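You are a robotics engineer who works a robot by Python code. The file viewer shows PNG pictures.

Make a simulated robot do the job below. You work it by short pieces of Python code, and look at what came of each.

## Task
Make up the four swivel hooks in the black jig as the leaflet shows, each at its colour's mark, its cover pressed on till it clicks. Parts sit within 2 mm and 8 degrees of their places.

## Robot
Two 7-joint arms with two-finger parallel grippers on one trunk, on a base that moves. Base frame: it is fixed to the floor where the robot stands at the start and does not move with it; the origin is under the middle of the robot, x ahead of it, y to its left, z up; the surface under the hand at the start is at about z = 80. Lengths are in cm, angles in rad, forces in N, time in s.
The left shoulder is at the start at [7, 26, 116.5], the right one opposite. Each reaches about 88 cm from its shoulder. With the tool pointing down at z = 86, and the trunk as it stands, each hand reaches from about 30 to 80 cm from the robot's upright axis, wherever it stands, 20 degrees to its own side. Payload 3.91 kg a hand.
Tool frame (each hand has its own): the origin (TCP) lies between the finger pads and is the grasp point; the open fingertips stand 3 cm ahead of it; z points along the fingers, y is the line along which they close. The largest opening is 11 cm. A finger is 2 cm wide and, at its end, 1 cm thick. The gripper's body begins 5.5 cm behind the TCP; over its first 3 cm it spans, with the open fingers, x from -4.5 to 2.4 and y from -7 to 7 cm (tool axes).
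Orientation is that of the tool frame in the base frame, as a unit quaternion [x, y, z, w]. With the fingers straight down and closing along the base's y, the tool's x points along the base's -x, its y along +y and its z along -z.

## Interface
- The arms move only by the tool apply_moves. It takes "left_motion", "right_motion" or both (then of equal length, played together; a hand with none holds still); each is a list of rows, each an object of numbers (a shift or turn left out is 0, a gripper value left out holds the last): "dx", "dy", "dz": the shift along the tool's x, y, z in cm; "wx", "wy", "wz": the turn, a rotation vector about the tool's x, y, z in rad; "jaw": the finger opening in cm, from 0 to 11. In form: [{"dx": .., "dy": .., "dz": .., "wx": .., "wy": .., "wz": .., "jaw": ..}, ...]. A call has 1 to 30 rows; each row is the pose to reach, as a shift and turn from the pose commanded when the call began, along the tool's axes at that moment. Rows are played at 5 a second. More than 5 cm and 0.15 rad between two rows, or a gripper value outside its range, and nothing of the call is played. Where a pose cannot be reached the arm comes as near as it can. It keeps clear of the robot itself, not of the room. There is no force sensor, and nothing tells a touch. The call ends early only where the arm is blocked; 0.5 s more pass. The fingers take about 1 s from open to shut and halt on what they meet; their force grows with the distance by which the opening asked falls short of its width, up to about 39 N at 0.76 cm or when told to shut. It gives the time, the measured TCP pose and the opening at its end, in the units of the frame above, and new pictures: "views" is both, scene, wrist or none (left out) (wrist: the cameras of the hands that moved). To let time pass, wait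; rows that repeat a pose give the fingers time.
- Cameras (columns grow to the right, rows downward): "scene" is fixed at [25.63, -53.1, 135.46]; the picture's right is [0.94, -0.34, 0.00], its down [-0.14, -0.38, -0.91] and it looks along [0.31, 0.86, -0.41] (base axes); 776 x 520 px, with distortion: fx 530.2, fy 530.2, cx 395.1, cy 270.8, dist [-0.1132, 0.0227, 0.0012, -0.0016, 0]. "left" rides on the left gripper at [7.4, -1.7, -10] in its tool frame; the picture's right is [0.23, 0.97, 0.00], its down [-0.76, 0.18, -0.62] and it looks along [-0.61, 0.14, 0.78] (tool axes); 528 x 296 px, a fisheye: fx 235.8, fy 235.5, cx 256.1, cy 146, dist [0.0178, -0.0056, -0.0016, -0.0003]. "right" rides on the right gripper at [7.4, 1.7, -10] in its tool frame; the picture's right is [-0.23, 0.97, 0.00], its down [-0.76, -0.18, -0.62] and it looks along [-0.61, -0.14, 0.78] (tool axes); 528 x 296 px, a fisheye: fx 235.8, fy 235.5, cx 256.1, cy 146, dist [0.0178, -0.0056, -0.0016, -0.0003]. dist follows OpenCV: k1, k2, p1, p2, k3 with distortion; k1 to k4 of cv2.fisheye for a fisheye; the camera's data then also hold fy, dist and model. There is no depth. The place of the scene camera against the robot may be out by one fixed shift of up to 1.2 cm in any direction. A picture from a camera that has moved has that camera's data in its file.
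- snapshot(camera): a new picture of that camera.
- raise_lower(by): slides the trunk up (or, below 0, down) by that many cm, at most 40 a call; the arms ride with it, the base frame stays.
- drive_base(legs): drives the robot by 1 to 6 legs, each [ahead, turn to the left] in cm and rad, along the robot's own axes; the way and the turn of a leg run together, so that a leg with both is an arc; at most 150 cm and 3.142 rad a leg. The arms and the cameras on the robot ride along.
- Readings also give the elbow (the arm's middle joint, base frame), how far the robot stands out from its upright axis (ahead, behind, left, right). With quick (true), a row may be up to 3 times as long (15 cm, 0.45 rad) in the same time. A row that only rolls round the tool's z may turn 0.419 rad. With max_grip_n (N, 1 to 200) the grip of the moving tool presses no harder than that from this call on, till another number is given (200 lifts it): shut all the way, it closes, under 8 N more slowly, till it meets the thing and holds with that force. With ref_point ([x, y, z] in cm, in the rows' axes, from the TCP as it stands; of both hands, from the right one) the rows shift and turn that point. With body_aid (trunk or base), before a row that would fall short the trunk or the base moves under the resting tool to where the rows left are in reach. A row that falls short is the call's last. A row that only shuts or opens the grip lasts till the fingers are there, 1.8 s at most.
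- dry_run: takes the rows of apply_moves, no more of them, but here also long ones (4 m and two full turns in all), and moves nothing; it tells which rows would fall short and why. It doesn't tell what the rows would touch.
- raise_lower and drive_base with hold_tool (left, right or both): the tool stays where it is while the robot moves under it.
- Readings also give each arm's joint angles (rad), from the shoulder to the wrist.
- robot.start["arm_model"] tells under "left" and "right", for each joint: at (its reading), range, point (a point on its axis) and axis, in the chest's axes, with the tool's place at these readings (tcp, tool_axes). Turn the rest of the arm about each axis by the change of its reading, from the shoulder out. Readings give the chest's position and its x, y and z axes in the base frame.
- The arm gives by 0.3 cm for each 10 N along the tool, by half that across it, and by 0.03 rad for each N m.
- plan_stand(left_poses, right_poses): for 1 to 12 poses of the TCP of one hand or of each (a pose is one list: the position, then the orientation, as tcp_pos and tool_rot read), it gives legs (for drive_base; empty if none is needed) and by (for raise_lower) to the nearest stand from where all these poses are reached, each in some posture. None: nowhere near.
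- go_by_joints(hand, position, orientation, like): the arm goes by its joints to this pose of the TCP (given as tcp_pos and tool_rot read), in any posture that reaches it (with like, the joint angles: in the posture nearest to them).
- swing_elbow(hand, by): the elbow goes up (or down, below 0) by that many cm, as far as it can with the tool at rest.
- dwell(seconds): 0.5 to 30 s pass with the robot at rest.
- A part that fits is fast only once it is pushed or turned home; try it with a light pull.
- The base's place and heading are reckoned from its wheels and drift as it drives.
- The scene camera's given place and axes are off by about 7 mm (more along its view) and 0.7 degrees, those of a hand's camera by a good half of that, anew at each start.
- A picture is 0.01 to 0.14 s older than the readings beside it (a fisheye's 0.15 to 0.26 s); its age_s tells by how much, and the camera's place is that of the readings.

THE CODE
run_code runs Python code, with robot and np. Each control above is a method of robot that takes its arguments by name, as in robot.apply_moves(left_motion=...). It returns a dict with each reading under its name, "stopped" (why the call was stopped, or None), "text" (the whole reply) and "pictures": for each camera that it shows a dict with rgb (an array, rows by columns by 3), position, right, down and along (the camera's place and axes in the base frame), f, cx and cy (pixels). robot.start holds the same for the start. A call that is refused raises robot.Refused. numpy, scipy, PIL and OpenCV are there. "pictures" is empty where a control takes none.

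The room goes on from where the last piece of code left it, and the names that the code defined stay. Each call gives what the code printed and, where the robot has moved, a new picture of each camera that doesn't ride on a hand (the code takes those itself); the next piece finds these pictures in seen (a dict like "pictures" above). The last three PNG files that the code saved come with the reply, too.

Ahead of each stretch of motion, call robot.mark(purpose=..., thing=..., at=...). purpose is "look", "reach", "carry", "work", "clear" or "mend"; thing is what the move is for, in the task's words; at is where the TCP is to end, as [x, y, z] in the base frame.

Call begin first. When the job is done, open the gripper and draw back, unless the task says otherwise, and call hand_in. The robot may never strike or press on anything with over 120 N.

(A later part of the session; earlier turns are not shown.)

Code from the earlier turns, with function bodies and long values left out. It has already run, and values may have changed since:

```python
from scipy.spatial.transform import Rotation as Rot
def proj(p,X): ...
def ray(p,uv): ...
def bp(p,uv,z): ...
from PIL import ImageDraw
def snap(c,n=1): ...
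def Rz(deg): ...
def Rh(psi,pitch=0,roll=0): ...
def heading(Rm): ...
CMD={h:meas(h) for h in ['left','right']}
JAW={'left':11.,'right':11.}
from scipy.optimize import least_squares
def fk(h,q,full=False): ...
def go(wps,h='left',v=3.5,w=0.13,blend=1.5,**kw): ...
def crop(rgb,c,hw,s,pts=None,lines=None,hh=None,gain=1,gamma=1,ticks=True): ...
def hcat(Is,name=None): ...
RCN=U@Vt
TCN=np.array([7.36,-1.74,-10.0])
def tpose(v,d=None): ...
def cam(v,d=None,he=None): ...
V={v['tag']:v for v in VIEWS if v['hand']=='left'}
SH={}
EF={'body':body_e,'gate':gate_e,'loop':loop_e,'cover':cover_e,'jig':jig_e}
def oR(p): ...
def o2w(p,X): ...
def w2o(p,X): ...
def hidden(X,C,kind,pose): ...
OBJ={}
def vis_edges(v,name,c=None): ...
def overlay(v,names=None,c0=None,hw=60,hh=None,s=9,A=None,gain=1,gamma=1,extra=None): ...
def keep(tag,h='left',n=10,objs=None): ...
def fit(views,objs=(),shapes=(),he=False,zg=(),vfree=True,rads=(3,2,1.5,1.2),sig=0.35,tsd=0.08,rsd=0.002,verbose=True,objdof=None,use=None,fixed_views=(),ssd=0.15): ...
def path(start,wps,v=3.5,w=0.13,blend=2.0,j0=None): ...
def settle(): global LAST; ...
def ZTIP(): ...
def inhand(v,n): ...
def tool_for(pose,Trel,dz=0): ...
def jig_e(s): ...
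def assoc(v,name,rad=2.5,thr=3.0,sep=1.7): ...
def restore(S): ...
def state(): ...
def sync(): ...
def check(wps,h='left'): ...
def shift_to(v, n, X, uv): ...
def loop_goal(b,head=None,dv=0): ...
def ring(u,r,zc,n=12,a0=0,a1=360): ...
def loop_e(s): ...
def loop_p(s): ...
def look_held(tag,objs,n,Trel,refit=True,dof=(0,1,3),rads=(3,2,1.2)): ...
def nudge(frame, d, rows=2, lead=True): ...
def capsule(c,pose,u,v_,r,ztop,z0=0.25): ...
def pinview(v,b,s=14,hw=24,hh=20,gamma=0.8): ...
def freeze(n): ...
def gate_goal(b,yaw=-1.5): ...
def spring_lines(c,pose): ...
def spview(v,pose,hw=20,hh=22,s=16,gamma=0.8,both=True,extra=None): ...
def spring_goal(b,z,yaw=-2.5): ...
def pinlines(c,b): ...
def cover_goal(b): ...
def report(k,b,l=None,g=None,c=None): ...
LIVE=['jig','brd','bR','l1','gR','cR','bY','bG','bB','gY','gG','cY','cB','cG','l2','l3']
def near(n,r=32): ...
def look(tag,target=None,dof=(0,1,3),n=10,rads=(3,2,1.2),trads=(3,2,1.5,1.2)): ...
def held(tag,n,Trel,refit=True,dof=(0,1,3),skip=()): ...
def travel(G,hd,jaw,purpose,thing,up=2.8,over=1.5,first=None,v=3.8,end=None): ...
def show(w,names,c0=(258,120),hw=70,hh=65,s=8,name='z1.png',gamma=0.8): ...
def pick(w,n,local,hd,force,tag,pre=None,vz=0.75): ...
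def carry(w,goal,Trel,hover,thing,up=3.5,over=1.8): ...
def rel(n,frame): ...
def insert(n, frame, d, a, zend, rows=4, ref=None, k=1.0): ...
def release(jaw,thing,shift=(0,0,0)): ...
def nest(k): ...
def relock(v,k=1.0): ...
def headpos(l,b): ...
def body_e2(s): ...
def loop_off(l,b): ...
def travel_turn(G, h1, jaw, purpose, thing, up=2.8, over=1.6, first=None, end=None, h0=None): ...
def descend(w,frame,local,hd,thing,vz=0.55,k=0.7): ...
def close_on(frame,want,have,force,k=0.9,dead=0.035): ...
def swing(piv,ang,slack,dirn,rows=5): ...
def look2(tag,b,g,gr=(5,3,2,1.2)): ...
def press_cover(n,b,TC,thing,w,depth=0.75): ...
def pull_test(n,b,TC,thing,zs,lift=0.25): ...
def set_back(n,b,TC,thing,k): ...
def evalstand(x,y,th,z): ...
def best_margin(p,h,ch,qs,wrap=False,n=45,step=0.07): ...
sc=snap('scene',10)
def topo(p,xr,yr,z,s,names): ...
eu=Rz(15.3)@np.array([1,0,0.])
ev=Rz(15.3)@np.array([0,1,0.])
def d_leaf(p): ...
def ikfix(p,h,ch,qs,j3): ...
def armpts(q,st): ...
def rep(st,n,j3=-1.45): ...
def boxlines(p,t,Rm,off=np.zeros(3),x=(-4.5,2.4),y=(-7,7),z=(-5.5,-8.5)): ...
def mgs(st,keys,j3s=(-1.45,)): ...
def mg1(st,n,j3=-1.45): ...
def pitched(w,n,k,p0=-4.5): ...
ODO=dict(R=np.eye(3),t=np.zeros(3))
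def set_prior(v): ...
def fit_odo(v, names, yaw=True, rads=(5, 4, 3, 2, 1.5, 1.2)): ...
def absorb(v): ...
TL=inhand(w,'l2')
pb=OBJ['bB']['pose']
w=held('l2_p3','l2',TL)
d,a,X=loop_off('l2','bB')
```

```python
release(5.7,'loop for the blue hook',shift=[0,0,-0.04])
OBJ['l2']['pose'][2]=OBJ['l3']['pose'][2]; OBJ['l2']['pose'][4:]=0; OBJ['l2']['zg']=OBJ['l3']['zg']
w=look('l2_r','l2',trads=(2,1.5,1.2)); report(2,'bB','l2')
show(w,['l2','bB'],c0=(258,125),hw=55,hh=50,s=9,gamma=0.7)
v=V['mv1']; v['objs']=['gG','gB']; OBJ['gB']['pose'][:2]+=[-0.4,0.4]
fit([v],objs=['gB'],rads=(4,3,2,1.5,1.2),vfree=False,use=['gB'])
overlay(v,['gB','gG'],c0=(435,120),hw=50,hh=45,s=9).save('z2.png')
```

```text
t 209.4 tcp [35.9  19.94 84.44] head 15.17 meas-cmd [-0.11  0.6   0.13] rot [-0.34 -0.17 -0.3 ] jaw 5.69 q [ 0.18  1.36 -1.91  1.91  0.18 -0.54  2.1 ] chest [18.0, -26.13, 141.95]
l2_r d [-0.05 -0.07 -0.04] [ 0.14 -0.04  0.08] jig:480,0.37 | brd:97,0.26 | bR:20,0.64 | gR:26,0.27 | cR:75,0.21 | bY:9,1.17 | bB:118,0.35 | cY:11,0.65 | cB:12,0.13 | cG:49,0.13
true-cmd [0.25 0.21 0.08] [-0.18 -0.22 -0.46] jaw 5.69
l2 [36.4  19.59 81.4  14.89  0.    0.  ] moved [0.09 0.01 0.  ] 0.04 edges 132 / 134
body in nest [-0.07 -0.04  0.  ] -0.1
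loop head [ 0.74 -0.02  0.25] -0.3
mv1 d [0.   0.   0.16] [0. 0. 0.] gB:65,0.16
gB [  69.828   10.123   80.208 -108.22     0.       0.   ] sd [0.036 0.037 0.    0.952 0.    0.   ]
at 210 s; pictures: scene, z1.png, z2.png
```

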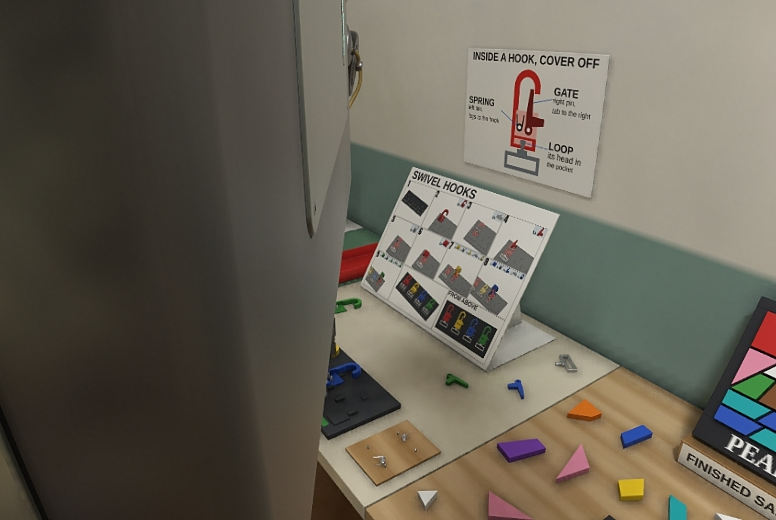

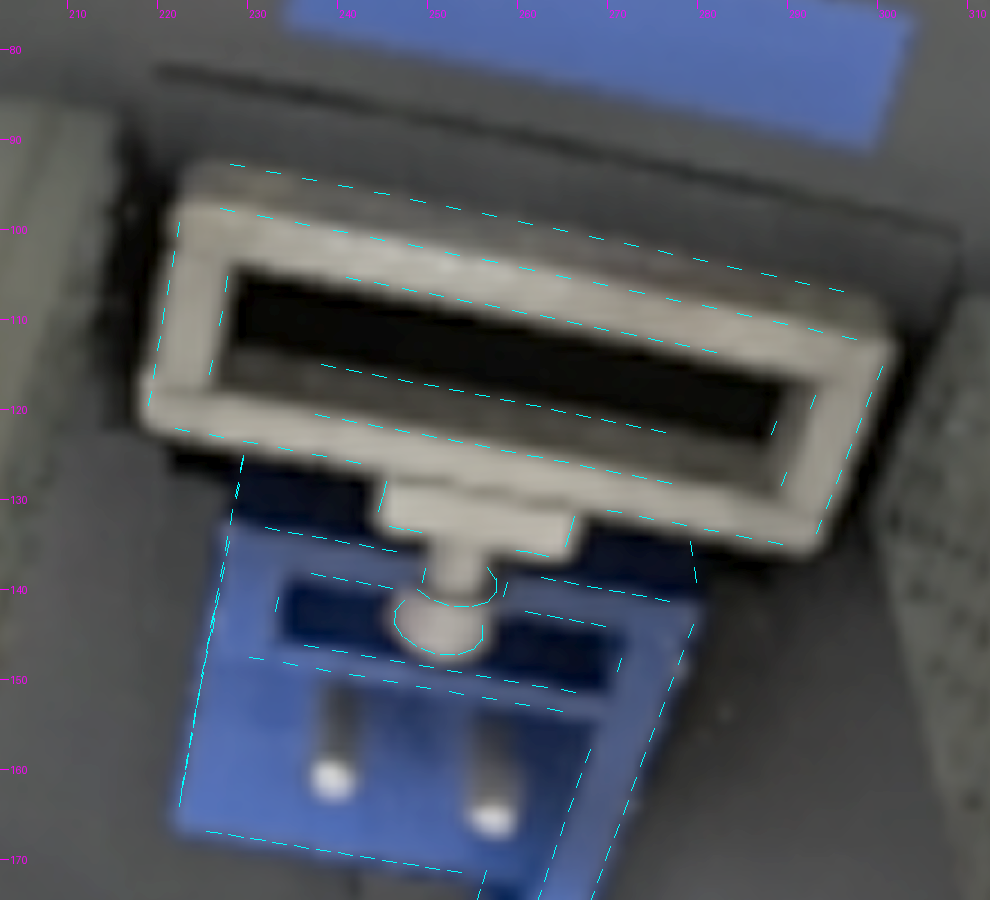

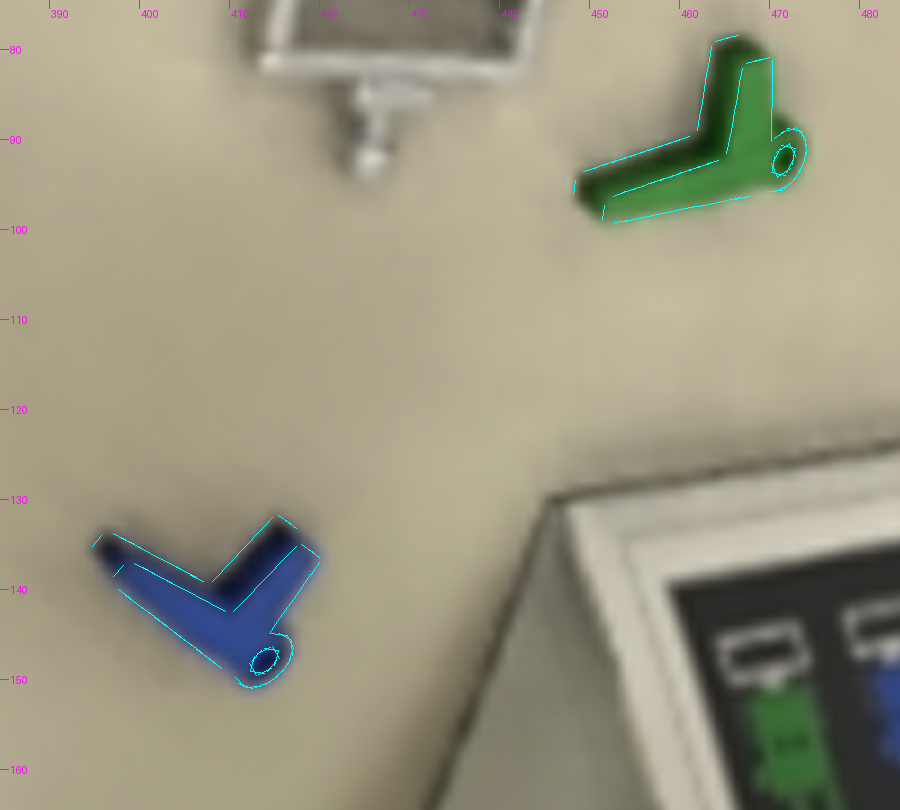

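```python
c=cam(V['mv1']); print('leaflet corner',bp(c,(445.8,130),80.21),'base edge',bp(c,(412.5,207),80.21), 'l2_h',bp(cam(V['l2_h']),(305,187.5),80.21))
LB=np.array([*bp(c,(445.8,130),80.21)[:2],80.2])
def hand_pts(p,Rm):
    P_=[[x,y,z] for x in (-2.4,2.4) for y in (-5.8,5.8) for z in (-5.5,-11.5)]+[[-4.5,y,z] for y in (0,5.5) for z in (-7.5,-11.5)]
    P_+=[[7.4+x,-1.7+y,-10.8+z] for x in (-1.8,2.2) for y in (-1.8,1.8) for z in (-2,2)]
    return p+np.array(P_)@Rm.T
WALL=89.44
def room(wps,w_=0.143):
    ps=path(CMD['left'],wps,3.5,w_,1.5,j0=JAW['left'])
    dl=[min(d_leaf(x) for x in hand_pts(p,Rm)) for p,Rm,j in ps]; dw=[WALL-(hand_pts(p,Rm)@eu).max() for p,Rm,j in ps]
    print('leaflet',np.round(dl,1)[-8:],'min',round(min(dl),1),'wall min',round(min(dw),1))
relock(w); pg=OBJ['gB']['pose']; G=o2w(pg,[2.5,0.05,1.5+ZTIP()]); hd=pg[3]; c0,Rc0=CMD['left']
wps=[(c0+[0,0,1.3],Rc0,None,1.2),(c0+[0.8,-0.3,3.0],8,None,1.8),((c0+G)/2+[0,0,3.0],-45,2.2,3.8),(G+[-1.0,0,1.6],hd+6,None,3.8),(G,hd,None,1.3)]
room(wps); print(check(wps))
```

```text
leaflet corner [66.46 15.37 80.21] base edge [84.16 20.34 80.21] l2_h [66.45 15.1  80.21]
leaflet [9.  7.3 5.7 5.6 5.5 3.1 1.6 1.1] min 1.1 wall min 14.6
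True
at 210 s; pictures: scene
```

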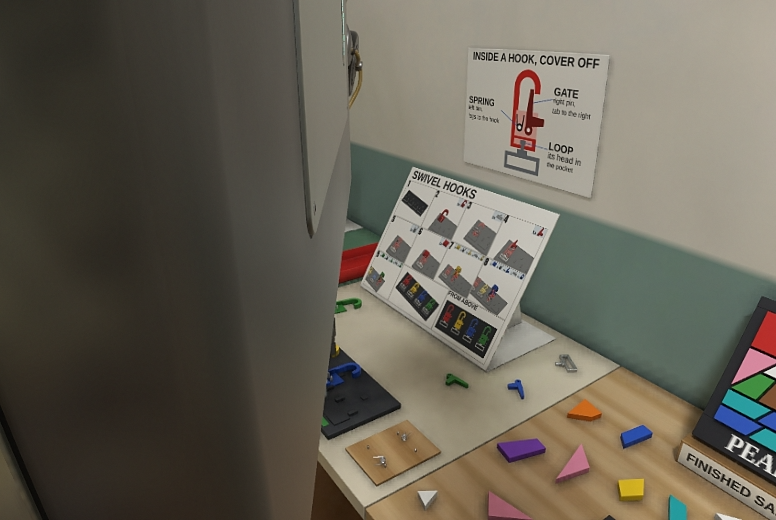

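```python
def scam(p,x):
    c=dict(p); Q=Rot.from_rotvec(x[3:]).as_matrix(); c['position']=np.array(p['position'])+x[:3]
    for k in ('right','down','along'): c[k]=Q@np.array(p[k])
    return c
def scene_fit(p,objs,x0,rads=(5,3,2,1.5)):
    global vis_edges
    old=vis_edges; x=np.array(x0,float); v=dict(rgb=p['rgb'],f32=p['f32'])
    def ve(v_,name,c=None):
        c=scam(p,x); o=OBJ[name]; E=EF[o['kind']](SH[o['kind']]); X=o2w(o['pose'],E[:,:3]); uv=proj(c,X)
        t=proj(c,X+0.01*E[:,3:]@oR(o['pose']).T)-uv; t/=np.linalg.norm(t,axis=1,keepdims=True)+1e-12; n=np.c_[-t[:,1],t[:,0]]
        ok=~hidden(X,c['position'],o['kind'],o['pose']); return np.where(ok)[0],uv,n,X
    vis_edges=ve
    try:
        for rad in rads:
            B=[(n,assoc(v,n,rad,thr=6)) for n in objs]; B=[(n,a) for n,a in B if a is not None]
            def f(y):
                c=scam(p,y); out=[]
                for n,a in B:
                    o=OBJ[n]; E=EF[o['kind']](SH[o['kind']])[:,:3]; out.append(((proj(c,o2w(o['pose'],E[a[:,0].astype(int)]))-a[:,1:3])*a[:,3:5]).sum(1)*a[:,5]*0.5)
                return np.r_[np.concatenate(out),y[:3]/0.9*0.4,y[3:]/0.012*0.4]
            x=least_squares(f,x,loss='soft_l1',f_scale=max(0.2,rad/6),x_scale=[1,1,1,.01,.01,.01]).x
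        Ls=[]
        for n in objs:
            idx,uv,nn,X=ve(v,n); Ls+=list(uv[idx][::2])
    finally: vis_edges=old
    print(x[:3],np.degrees(x[3:]),[(n,len(a)) for n,a in B]); return x,Ls
OBJ['l2_0']=dict(kind='loop',pose=np.array([59.6,7.08,80.21,11.8,0,0]),zg=None); OBJ['bB_0']=dict(kind='body',pose=np.array([45.69,34.61,80.21,18.1,0,0]),zg=None)
XS,Ls=scene_fit(sc,['jig','brd','gG','gB','l2_0','bB_0','bG'],[-1.4,-0.85,0,0,0,0])
SC=scam(sc,XS)
I=crop(sc['rgb'],(420,370),180,3,hh=125); D=ImageDraw.Draw(I)
for q in Ls: u,v_=(q[0]-240+.5)*3-.5,(q[1]-245+.5)*3-.5; D.point([u,v_],fill=(0,255,255))
I.save('z1.png')
for nm,uv in [('BR',(486.5,371)),('BL',(360,286)),('base back R',(555,338.5)),('table corner',(619,365.5)),('table back',(523,312.5))]: X=bp(SC,uv,80.21); print(nm,X,X@eu,X@ev)
r=ray(SC,(559.5,213.7))[0]; o=SC['position']; X=o+r*((LB-o)@ev)/(r@ev); print('TR',X,X-LB,(X-LB)@eu)
```

```text
[ 0.28  0.84 -0.71] [-0.43  0.09  0.57] [('jig', 523), ('brd', 114), ('gG', 63), ('gB', 58), ('l2_0', 74), ('bB_0', 80), ('bG', 58)]
BR [66.73 15.46 80.21] 68.44733195423579 -2.6962338108441504
BL [54.97 55.77 80.21] 67.7421714646608 39.28793957451475
base back R [84.68 20.57 80.21] 87.10432016498768 -2.5055888666201263
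table corner [90.4   8.5  80.21] 89.44288175046155 -15.65532665572669
table back [84.32 31.91 80.21] 89.75327727169167 8.526274807424759
TR [ 80.76  19.28 106.68] [14.3   3.91 26.48] 14.82097432178255
at 210 s; pictures: z1.png
```

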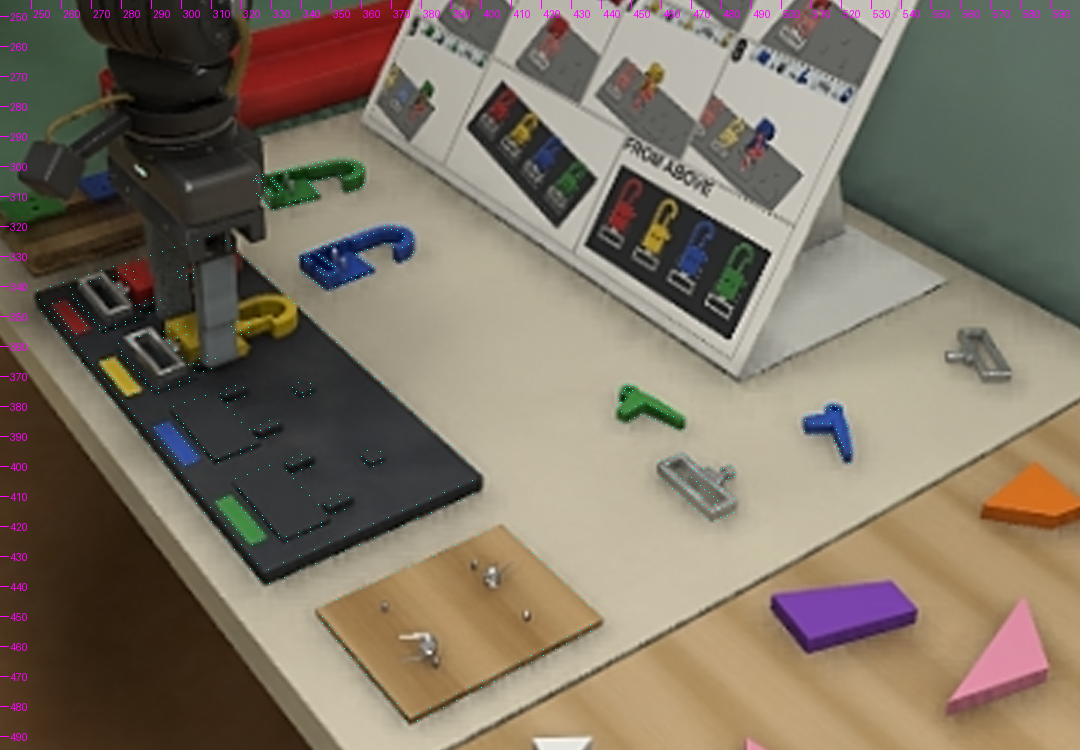

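```python
es=np.array([*(eu[:2]*14.8),26.5]); t,Rm=tpose(V['Y_done'])
Rc=RCN.T  # camera axes in tool frame (columns)
def cambox(p,t,Rm,hx=1.4,hy=1.4,z0=0,z1=-2.8):
    return boxlines(p,t+Rm@TCN,Rm@Rc,x=(-hx,hx),y=(-hy,hy),z=(z0,z1))
Ls=boxlines(SC,t,Rm,x=(-2.4,2.4),y=(-5.3,5.3),z=(-5.5,-11.0))+cambox(SC,t,Rm,1.4,1.4,0,-2.8)+boxlines(SC,t,Rm,x=(-4.5,-2.4),y=(0,5.3),z=(-7.5,-11.0))
q=V['Y_done']['q']; P_=armpts(q,(0,0,0,142.03)); ax=fk('left',q,True)[3]; P_+=t-(fk('left',q)[0]+[0,0,142.03])
def cyl(c,a,r,h):
    u=np.cross(a,[0.3,0.5,0.8]); u/=np.linalg.norm(u); v=np.cross(a,u); th=np.linspace(0,2*np.pi,25)[:,None]
    return [c+s*h*a+r*(np.cos(th)*u+np.sin(th)*v) for s in (-1,1)]
for i in (4,5): Ls+=[(proj(SC,c),(255,255,0,200)) for c in cyl(P_[i],ax[i],4.2,3.8)]
crop(sc['rgb'],(295,260),65,6,hh=110,gamma=0.55,lines=Ls).save('z1.png')
for yaw in (160,):
    OBJ['l4']['pose']=np.array([81.7,11.7,80.21,yaw,0,0.])
    v=V['mv1']; v['objs']=['gG','gB','l4']
I=topo(SC,(76,92),(4,22),80.6,45,['l4']); I.save('z2.png')
```

```text
at 210 s; pictures: z1.png, z2.png
```

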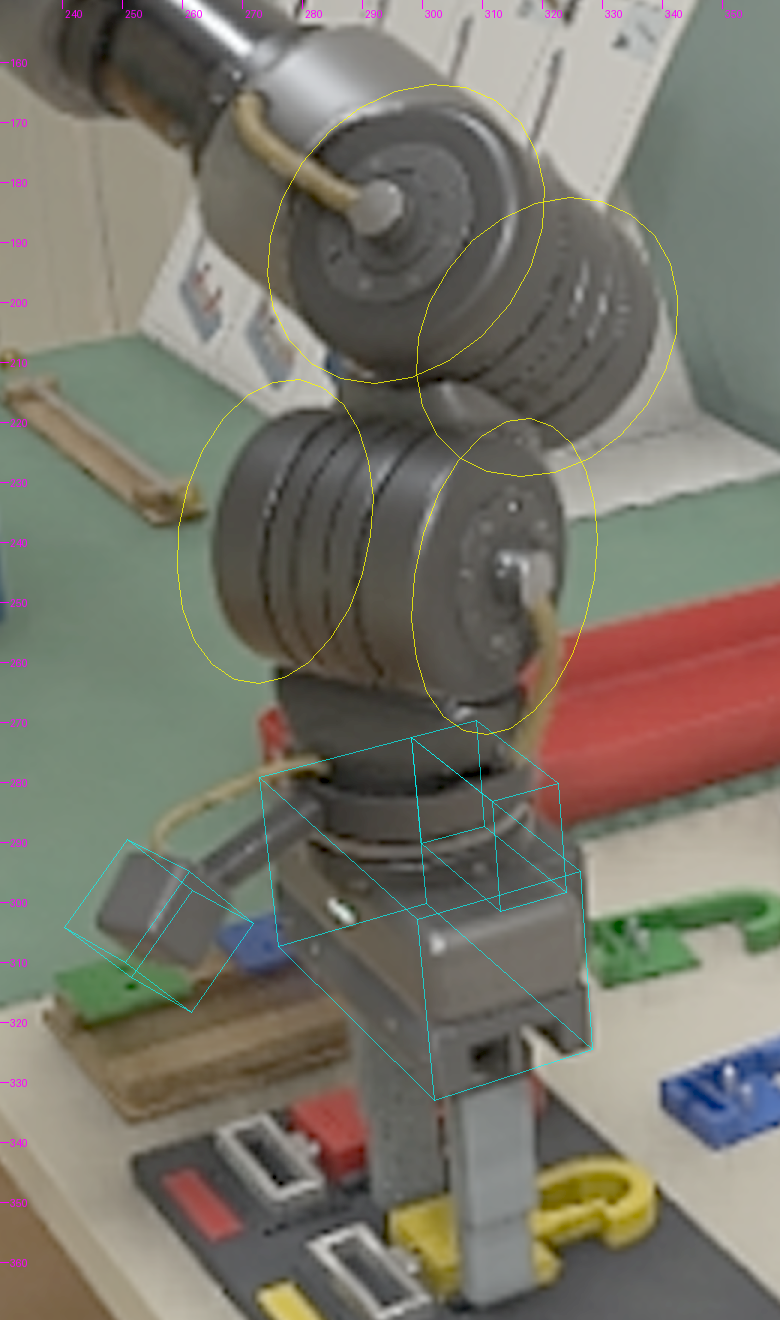

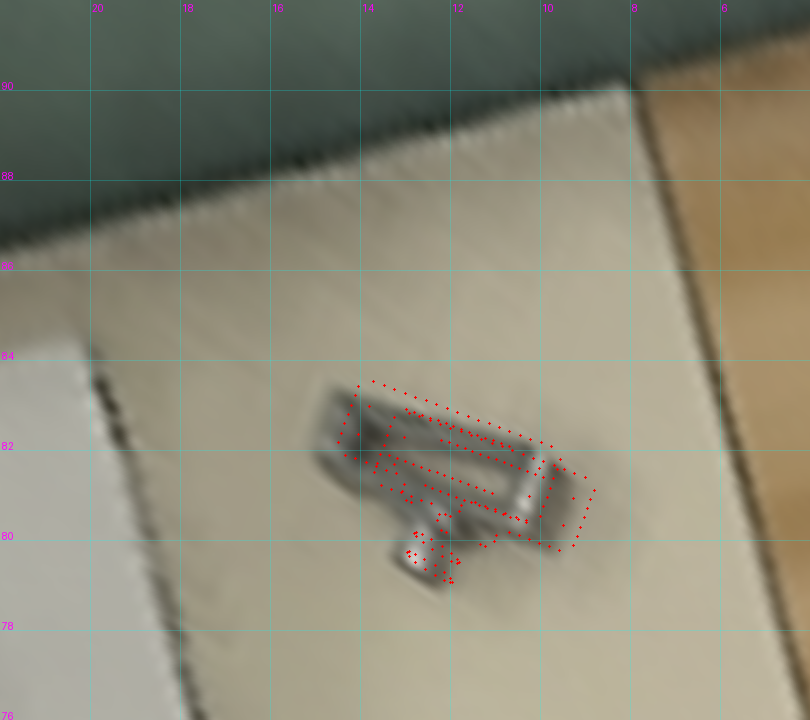

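```python
OBJ['l4']['pose']=np.array([81.6,12.15,80.21,159,0,0.])
def hand_pts(p,Rm):
    P_=[[x,y,z] for x in (-2.4,2.4) for y in (-5.4,5.4) for z in (-5.5,-10.5)]+[[-4.5,y,z] for y in (-1,5.4) for z in (-7.3,-10.5)]
    P_+=[TCN+RCN.T@[x,y,z] for x in (-1.3,1.3) for y in (-1.3,1.3) for z in (0,-2.7)]
    return p+np.array(P_)@Rm.T
room(wps); Gg=o2w(pg,[2.5,0.05,0.2+ZTIP()]); print('at grasp',min(d_leaf(x) for x in hand_pts(Gg,Rh(hd))))
for lean in (3,5):
    Rl=Rh(hd)@Rot.from_euler('y',lean,degrees=True).as_matrix(); tip=Gg-[0,0,ZTIP()]; print(lean,Rl[:,2],min(d_leaf(x) for x in hand_pts(tip-Rl[:,2]*ZTIP(),Rl)))
```

```text
leaflet [9.5 7.8 6.2 5.8 6.9 4.5 3.  2.5] min 2.5 wall min 14.9
at grasp 1.9271829021391969
3 [ 0.02  0.05 -1.  ] 2.594367336363596
5 [ 0.03  0.08 -1.  ] 3.0618242006029073
at 210 s; pictures: none, as the robot has not moved
```

```python
robot.mark(purpose='reach',thing='blue gate',at=Gg.tolist())
go(wps,w=0.143,max_grip_n=200); settle()
if 'gB' not in LIVE: LIVE.append('gB')
w=keep('gB_h0',objs=['gG','gB','jig','brd'],n=10); w['occ']=[]
overlay(w,w['objs']+['l4'],c0=(264,110),hw=220,hh=110,s=3,gamma=0.8).save('z1.png')
```

```text
t 214.1 tcp [68.69  8.18 84.45] head -108.39 meas-cmd [-0.4   0.45 -0.13] rot [-0.07  0.09 -0.17] jaw 2.19 q [ 0.92  1.   -1.76  1.46 -0.79 -0.26  0.35] chest [17.98, -26.08, 141.95]
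at 215 s; pictures: scene, z1.png
```

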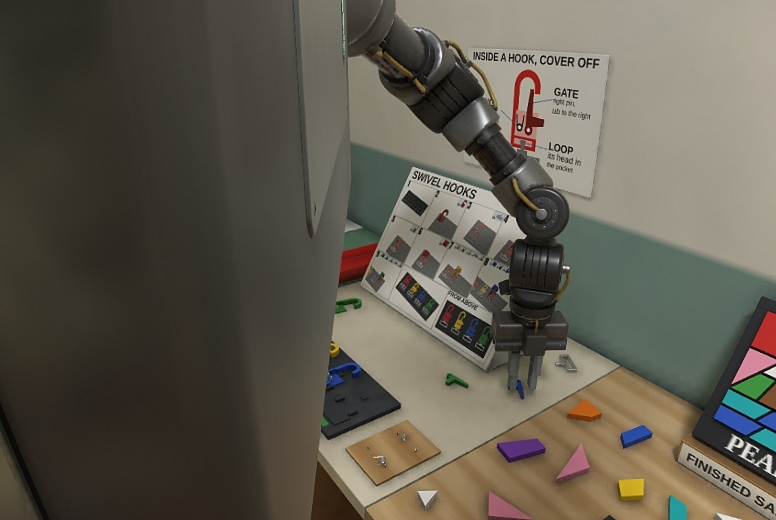

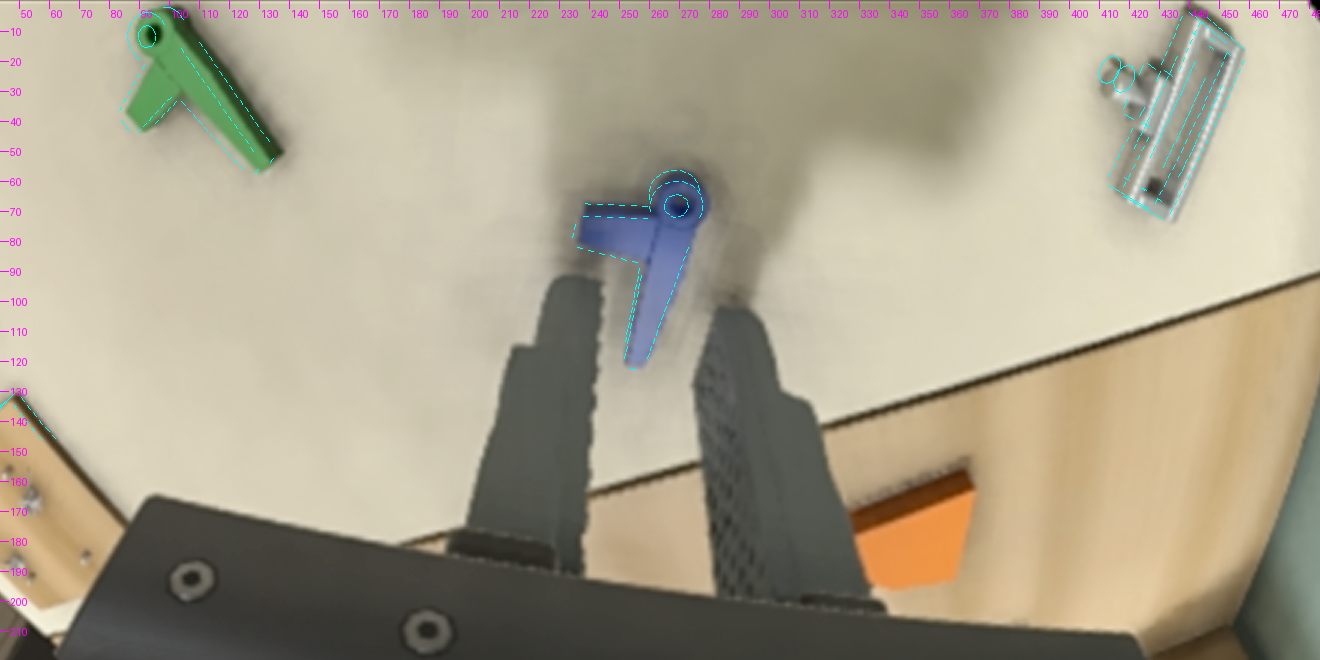

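```python
sc2=snap('scene',8); sc2_pose=None
w=look('gB_h','gB'); pg=OBJ['gB']['pose']; print(w2o(pg,tpose(w)[0]),heading(tpose(w)[1])-pg[3]); sc2_pose=tpose(w)
w['objs'].append('l4'); fit([w],objs=['l4'],rads=(3,2,1.5,1.2),vfree=False,use=['l4'])
overlay(w,['l4'],c0=(432,45),hw=40,hh=42,s=9).save('z2.png')
descend(w,pg,[2.52,0.07,0.22],pg[3],'blue gate')
w=look('gB_g','gB'); pg=OBJ['gB']['pose']; have=w2o(pg,tpose(w)[0]); print(have,have[2]-ZTIP(),heading(tpose(w)[1])-pg[3])
show(w,['gB'],c0=(258,100),hw=55,hh=50,s=8)
```

```text
gB_h d [-0.21 -0.01 -0.01] [ 0.04 -0.03  0.01] jig:9,0.28 | brd:12,0.57 | gG:83,0.27
true-cmd [-0.26 -0.09 -0.11] [ 0.05 -0.06 -0.33] jaw 2.19
gB [  69.74   10.12   80.21 -109.      0.      0.  ] moved [ 0.03 -0.08  0.  ] -0.78 edges 66 / 90
[ 2.64 -0.05  4.26] 0.44781444272248905
gB_h d [-0.21 -0.01 -0.01] [ 0.04 -0.03  0.01] l4:115,0.35
l4 [ 81.524  12.363  80.208 164.326   0.      0.   ] sd [0.008 0.012 0.    0.307 0.    0.   ]
t 215.7 tcp [68.98  8.17 83.28] head -108.64 meas-cmd [-0.01  0.45 -0.02] rot [0.03 0.16 0.35] jaw 2.19 q [ 0.9   0.98 -1.76  1.42 -0.76 -0.24  0.33] chest [18.02, -26.12, 141.95]
gB_g d [0.29 0.21 0.19] [-0.    0.12 -0.  ] jig:7,1.71 | brd:6,1.17 | gG:57,0.51
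true-cmd [0.59 0.22 0.15] [0.04 0.22 0.07] jaw 2.19
gB [  69.58   10.2    80.21 -107.42    0.      0.  ] moved [-0.03 -0.18  0.  ] 1.58 edges 30 / 60
[2.17 0.68 3.24] 0.3680763155886284 -1.513714192604553
at 216 s; pictures: scene, z2.png, z1.png
```

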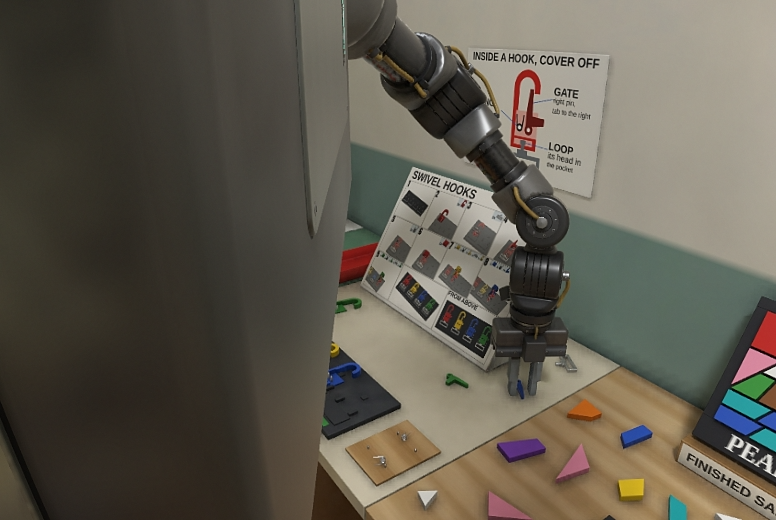

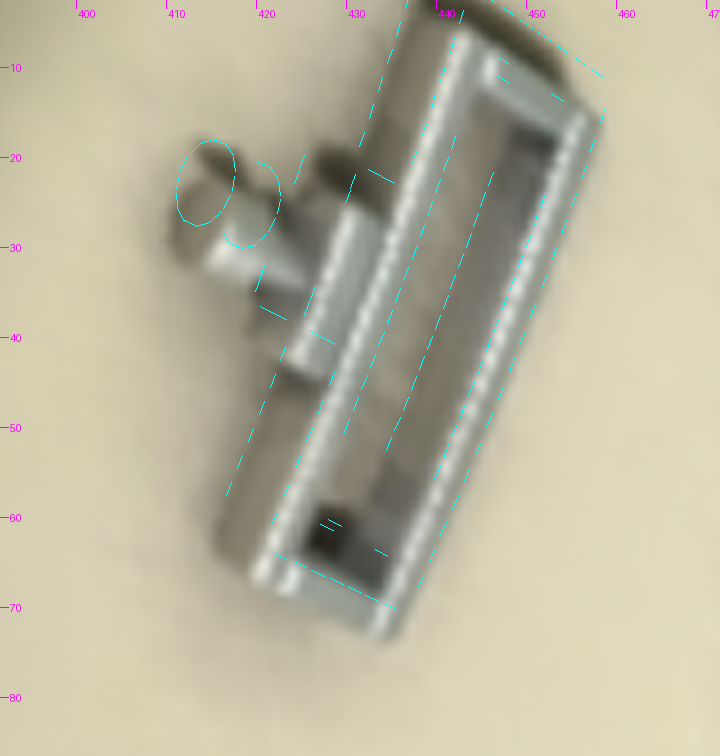

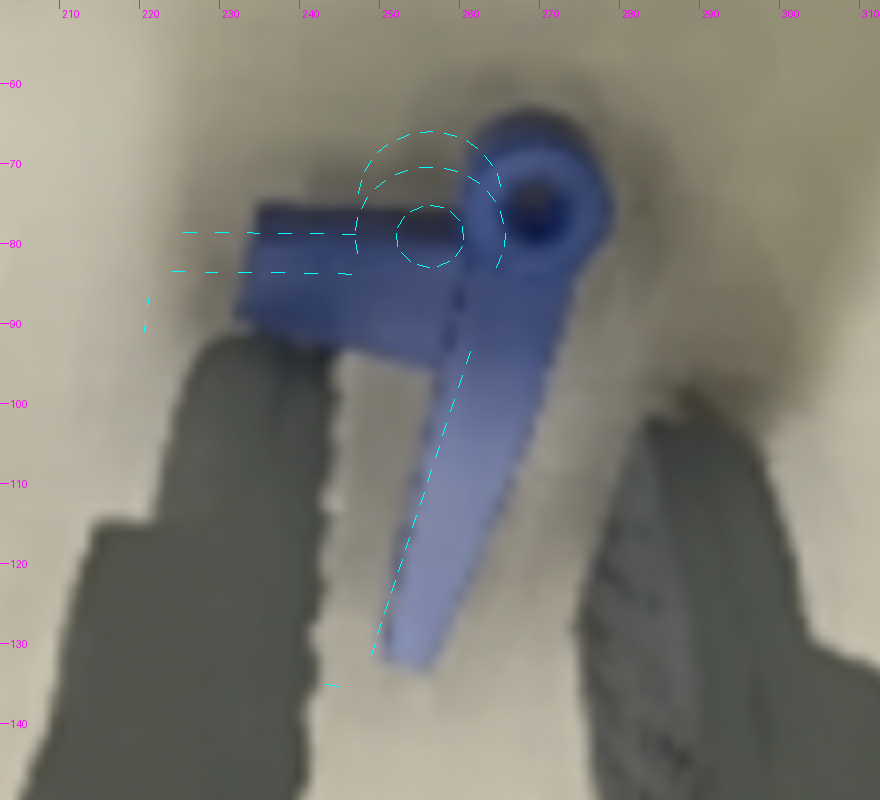

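```python
OBJ['gB']['pose']=np.array([69.74,10.12,80.208,-109,0,0.])
v=V['gB_h']; absorb(v)
set_prior(w); w['d'][:]=0; w['objs']=['gG','gB','brd']; w['occ']=[]
fit([w],rads=(4,3,2,1.2),tsd=0.15)
fit([w],objs=['gB'],rads=(2,1.5,1.2),vfree=False,use=['gB'])
pg=OBJ['gB']['pose']; have=w2o(pg,tpose(w)[0]); print(have,have[2]-ZTIP(),heading(tpose(w)[1])-pg[3],tpose(w)[0]-CMD['left'][0])
a1=overlay(w,['gB'],c0=(258,100),hw=40,hh=45,s=8); a2=crop(V['gY_g']['rgb'],(258,100),40,8,hh=45); hcat([a1,a2]).save('z1.png')
```

```text
ODO [ 0.1 -0.1  0. ] -0.26273046584920245
gB_g d [-0.11 -0.03  0.03] [-0.01 -0.08 -0.1 ] gG:84,0.25 | gB:62,0.52 | brd:6,0.78
gB_g d [-0.11 -0.03  0.03] [-0.01 -0.08 -0.1 ] gB:63,0.49
gB [  69.745   10.123   80.208 -109.094    0.       0.   ] sd [0.01  0.01  0.    0.351 0.    0.   ]
[2.56 0.07 3.08] 0.2058919226651641 0.08296345605981514 [-0.02 -0.04 -0.01]
at 216 s; pictures: z1.png
```

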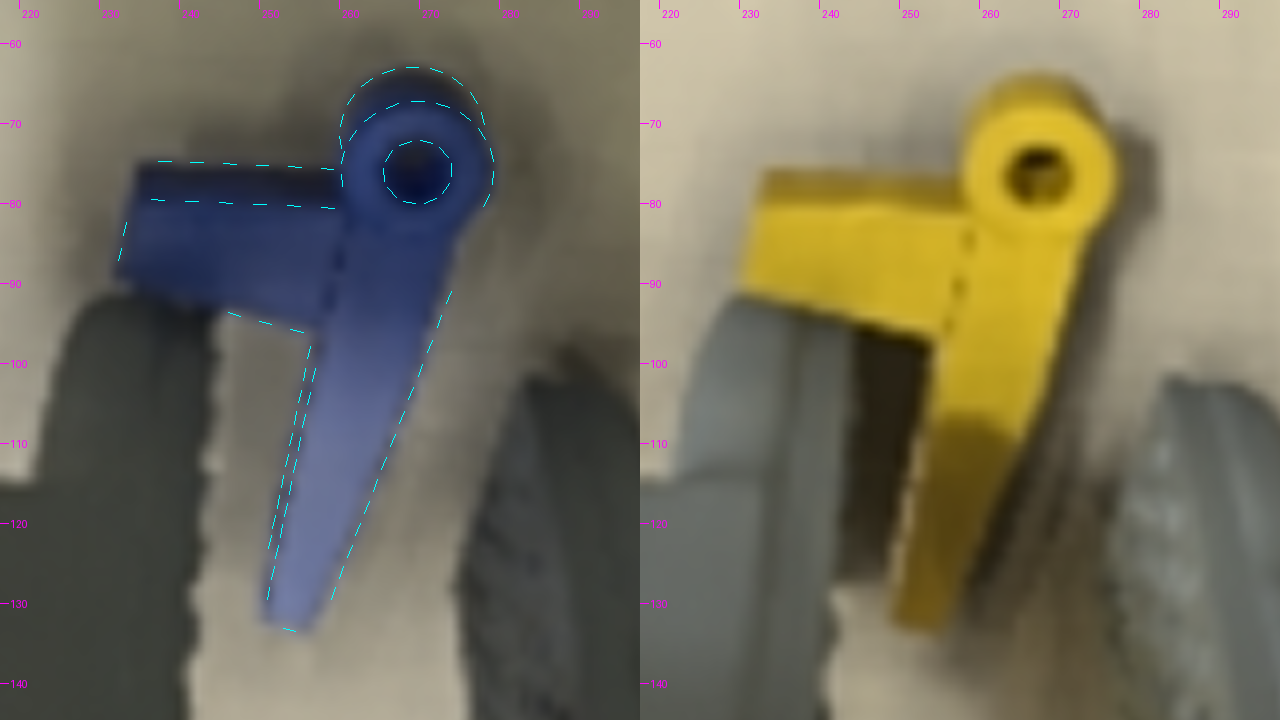

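```python
absorb(w)
close_on(pg,have,have,18)
w=keep('gB_c',objs=['gG','brd'],n=10); w['occ']=['gB']; fit([w],rads=(3,2,1.2),tsd=0.12)
freeze('gB'); w['occ']=[]; w['objs'].append('gB'); fit([w],objs=['gB'],rads=(3,2,1.5,1.2),vfree=False,use=['gB'])
TG=inhand(w,'gB'); print(TG,w['jaw'],w2o(OBJ['gB']['pose'],tpose(w)[0]))
a1=overlay(w,['gB'],c0=(258,95),hw=40,hh=40,s=8); a2=crop(V['gY_c']['rgb'],(258,95),40,8,hh=40); hcat([a1,a2]).save('z1.png')
```

```text
ODO [-0.02 -0.01  0.  ] -0.36046357294994463
t 217.5 tcp [68.94  8.18 83.28] head -108.64 meas-cmd [-0.05  0.46 -0.02] rot [-0.07  0.09  0.35] jaw 0.73 q [ 0.9   0.98 -1.76  1.42 -0.76 -0.24  0.33] chest [18.01, -26.12, 141.95]
gB_c d [-0.05  0.   -0.02] [ 0.   -0.05 -0.01] gG:84,0.27 | brd:6,0.45
gB_c d [-0.05  0.   -0.02] [ 0.   -0.05 -0.01] gB:47,0.47
gB [  69.689   10.072   80.208 -109.478    0.       0.   ] sd [0.011 0.011 0.    0.425 0.    0.   ]
[[-1.   -0.01 -0.    2.51]
 [-0.01  1.   -0.   -0.04]
 [ 0.   -0.   -1.    3.04]
 [ 0.    0.    0.    1.  ]] 0.73 [2.5  0.06 3.04]
at 218 s; pictures: scene, z1.png
```

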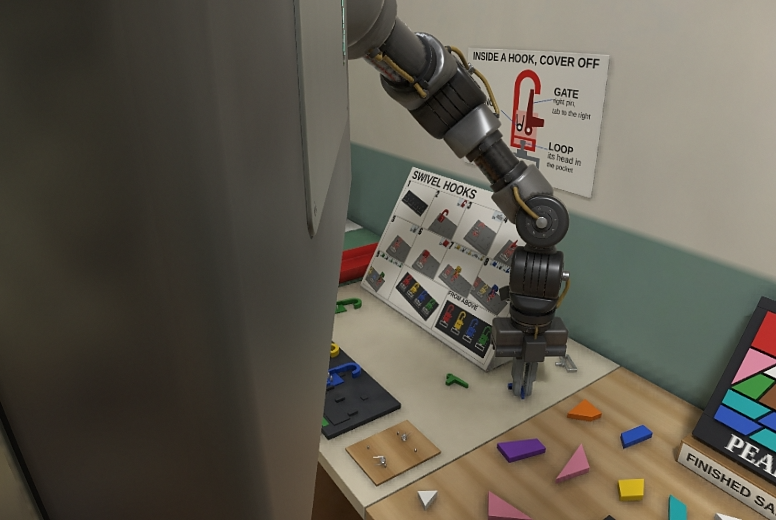

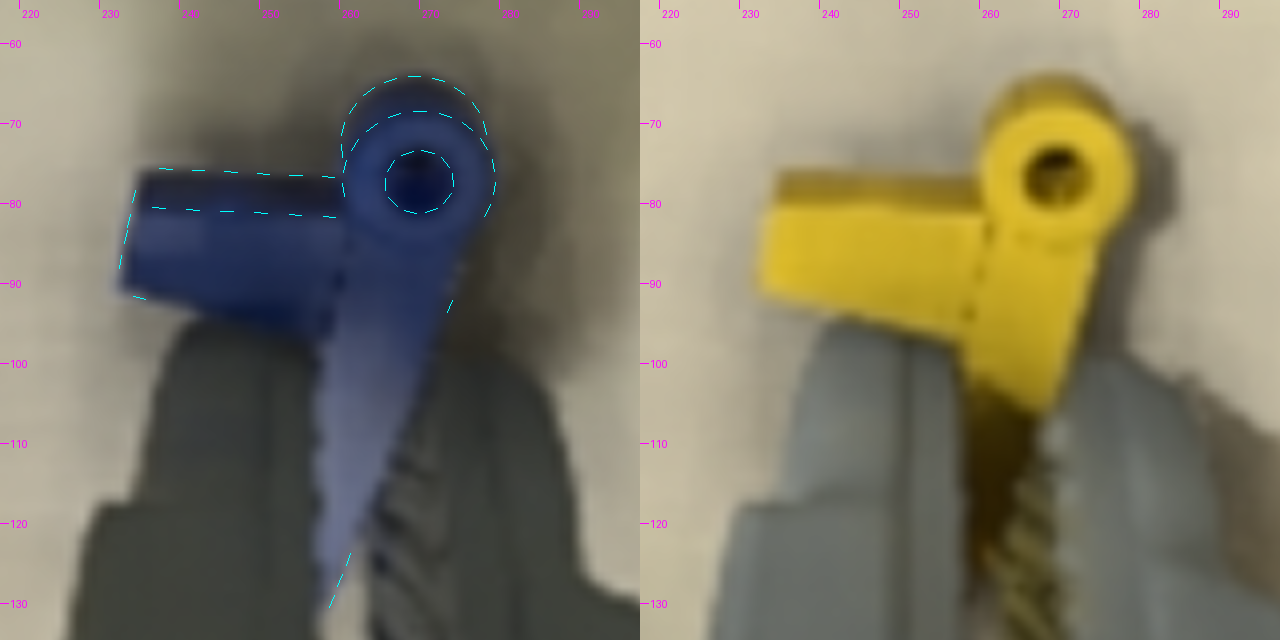

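```python
ODOF=dict(R=ODO['R'].copy(),t=ODO['t'].copy()); ODOJ=dict(R=Rz(-0.275),t=np.array([0.27,-0.09,0]))
def switch(new):
    c,Rc=CMD['left']; raw=ODO['R'].T@(c-ODO['t']); Rr=ODO['R'].T@Rc
    ODO['R']=new['R'].copy(); ODO['t']=new['t'].copy(); CMD['left']=(ODO['R']@raw+ODO['t'],ODO['R']@Rr)
def refix(tag,names,occ=(),rads=(6,4,3,2,1.5)):
    v=keep(tag,objs=names,n=6); v['occ']=list(occ); fit_odo(v,names,yaw=False,rads=rads); absorb(v); return v
TG[2,3]=3.07; TG[0,3]+=0.01
relock(w); switch(ODOJ)
goal=gate_goal('bB'); t1,R1=tool_for(goal,TG,1.5); c0,Rc0=CMD['left']; h1=heading(R1); h0=heading(Rc0)
wps=[(c0+[0,0,1.2],Rc0,None,1.2),(c0+[-1.2,0,3.2],h0+7,None,2.0),((c0+t1)/2+[0,0,3.2],(h0+h1)/2,None,3.8),(t1+[0.8,-0.3,1.8],h1-6,None,3.8),(t1,R1,None,1.4)]
room(wps)
if check(wps):
    robot.mark(purpose='carry',thing='blue gate',at=(t1-[0,0,1.5]).tolist())
    go(wps,w=0.143); settle()
    v=refix('gB_p0',['jig','cY','cR','brd'])
    w=held('gB_p1','gB',TG); goal=gate_goal('bB'); d,a=rel('gB',goal)
    show(w,['gB','bB'],c0=(262,85),hw=60,hh=55,s=8,gamma=0.6)
```

```text
leaflet [13.4 14.8 16.4 18.1 19.9 21.2 21.5 21.5] min 2.0 wall min 14.8
t 222.3 tcp [41.78 20.85 86.08] head 14.14 meas-cmd [-0.5   0.27  0.08] rot [ 0.14  0.05 -0.04] jaw 0.73 q [ 0.25  1.44 -1.75  1.91 -0.07 -0.47  2.16] chest [18.0, -26.12, 141.95]
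odo fit [0.   0.07 0.05] [0. 0. 0.] [('jig', 455), ('cY', 62), ('cR', 65), ('brd', 81)]
ODO [ 0.28 -0.03  0.  ] -0.2700278439567749
gB_p1 d [0.01 0.   0.04] [0.02 0.06 0.05] jig:405,0.32 | brd:79,0.17 | bR:78,0.29 | gR:41,0.18 | cR:65,0.28 | bY:94,0.39 | bG:30,0.13 | bB:95,0.39 | gY:41,0.47 | cY:62,0.40 | cB:44,0.09 | cG:17,0.21
true-cmd [-0.11 -0.    0.11] [ 0.12  0.12 -0.22] jaw 0.73
slip in grip [ 0.01 -0.01  0.  ] [0.06 0.   0.  ] edges 43 / 51
gB offset from goal [-0.1   0.03  1.61] yaw -0.16 tilt [0.14 0.09]
at 223 s; pictures: scene, z1.png
```

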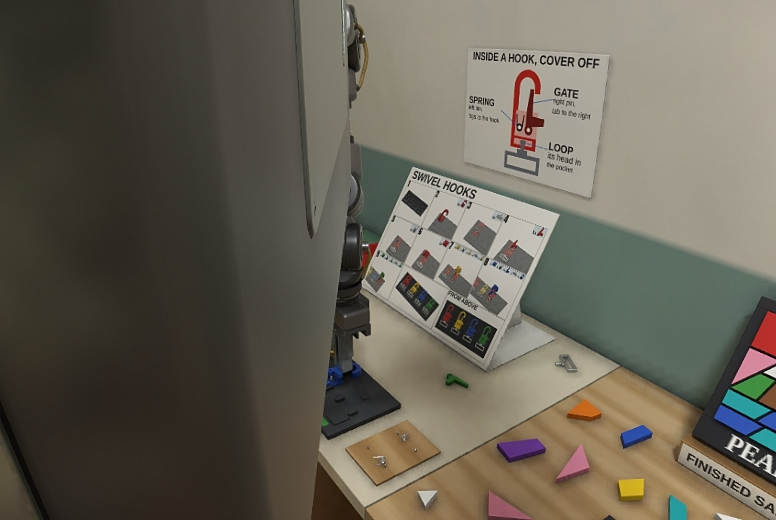

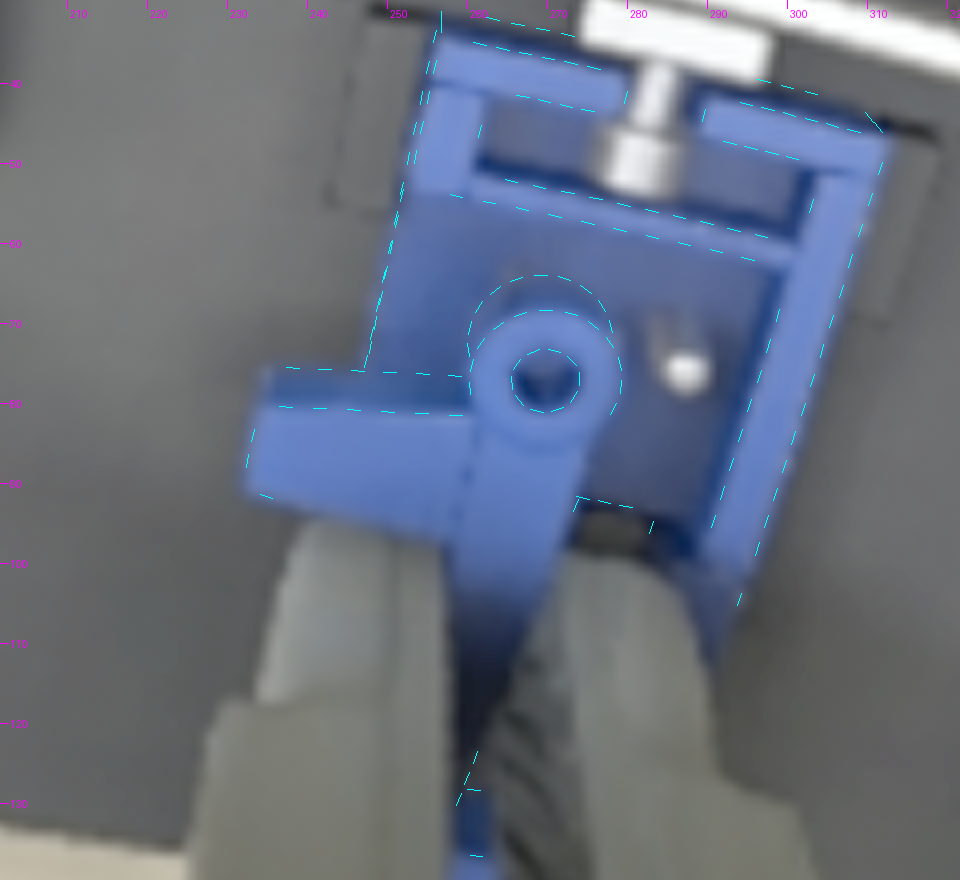

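```python
def refit(w,n,rads=(2,1.5,1.2)):
    p0=OBJ[n]['pose'].copy(); fit([w],objs=[n],objdof={n:[0,1,3]},rads=rads,vfree=False,use=[n],verbose=0); print(n,'refit',w2o(p0,OBJ[n]['pose'][:3]),round(OBJ[n]['pose'][3]-p0[3],2))
TG=inhand(w,'gB'); refit(w,'bB'); goal=gate_goal('bB'); d,a=rel('gB',goal)
insert('gB',goal,d*[0.95,0.9,1],a,0.95,rows=4)
w=held('gB_p2','gB',TG); refit(w,'bB'); goal=gate_goal('bB'); d,a=rel('gB',goal)
show(w,['gB','bB'],c0=(268,80),hw=45,hh=42,s=10,gamma=0.6)
```

```text
bB refit [ 0.   -0.02  0.  ] 0.22
gB offset from goal [-0.11  0.04  1.61] yaw -0.38 tilt [0.14 0.09]
t 224.0 tcp [42.02 20.78 85.46] head 14.59 meas-cmd [-0.37  0.19  0.13] rot [0.25 0.07 0.03] jaw 0.73 q [ 0.33  1.43 -1.84  1.9  -0.06 -0.46  2.18] chest [18.05, -26.12, 141.8]
gB_p2 d [-0.08 -0.05  0.03] [-0.03 -0.04 -0.  ] jig:417,0.37 | brd:77,0.17 | bR:85,0.28 | gR:42,0.20 | cR:64,0.28 | bY:93,0.36 | bG:17,0.14 | bB:80,0.48 | gY:39,0.43 | cY:64,0.35 | cB:38,0.11 | cG:10,0.37
true-cmd [-0.06  0.01  0.14] [ 0.13  0.08 -0.1 ] jaw 0.73
slip in grip [ 0. -0.  0.] [-0.01  0.    0.  ] edges 44 / 51
bB refit [ 0.06 -0.    0.  ] 0.1
gB offset from goal [-0.02  0.    0.98] yaw 0.01 tilt [0.15 0.05]
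at 225 s; pictures: scene, z1.png
```

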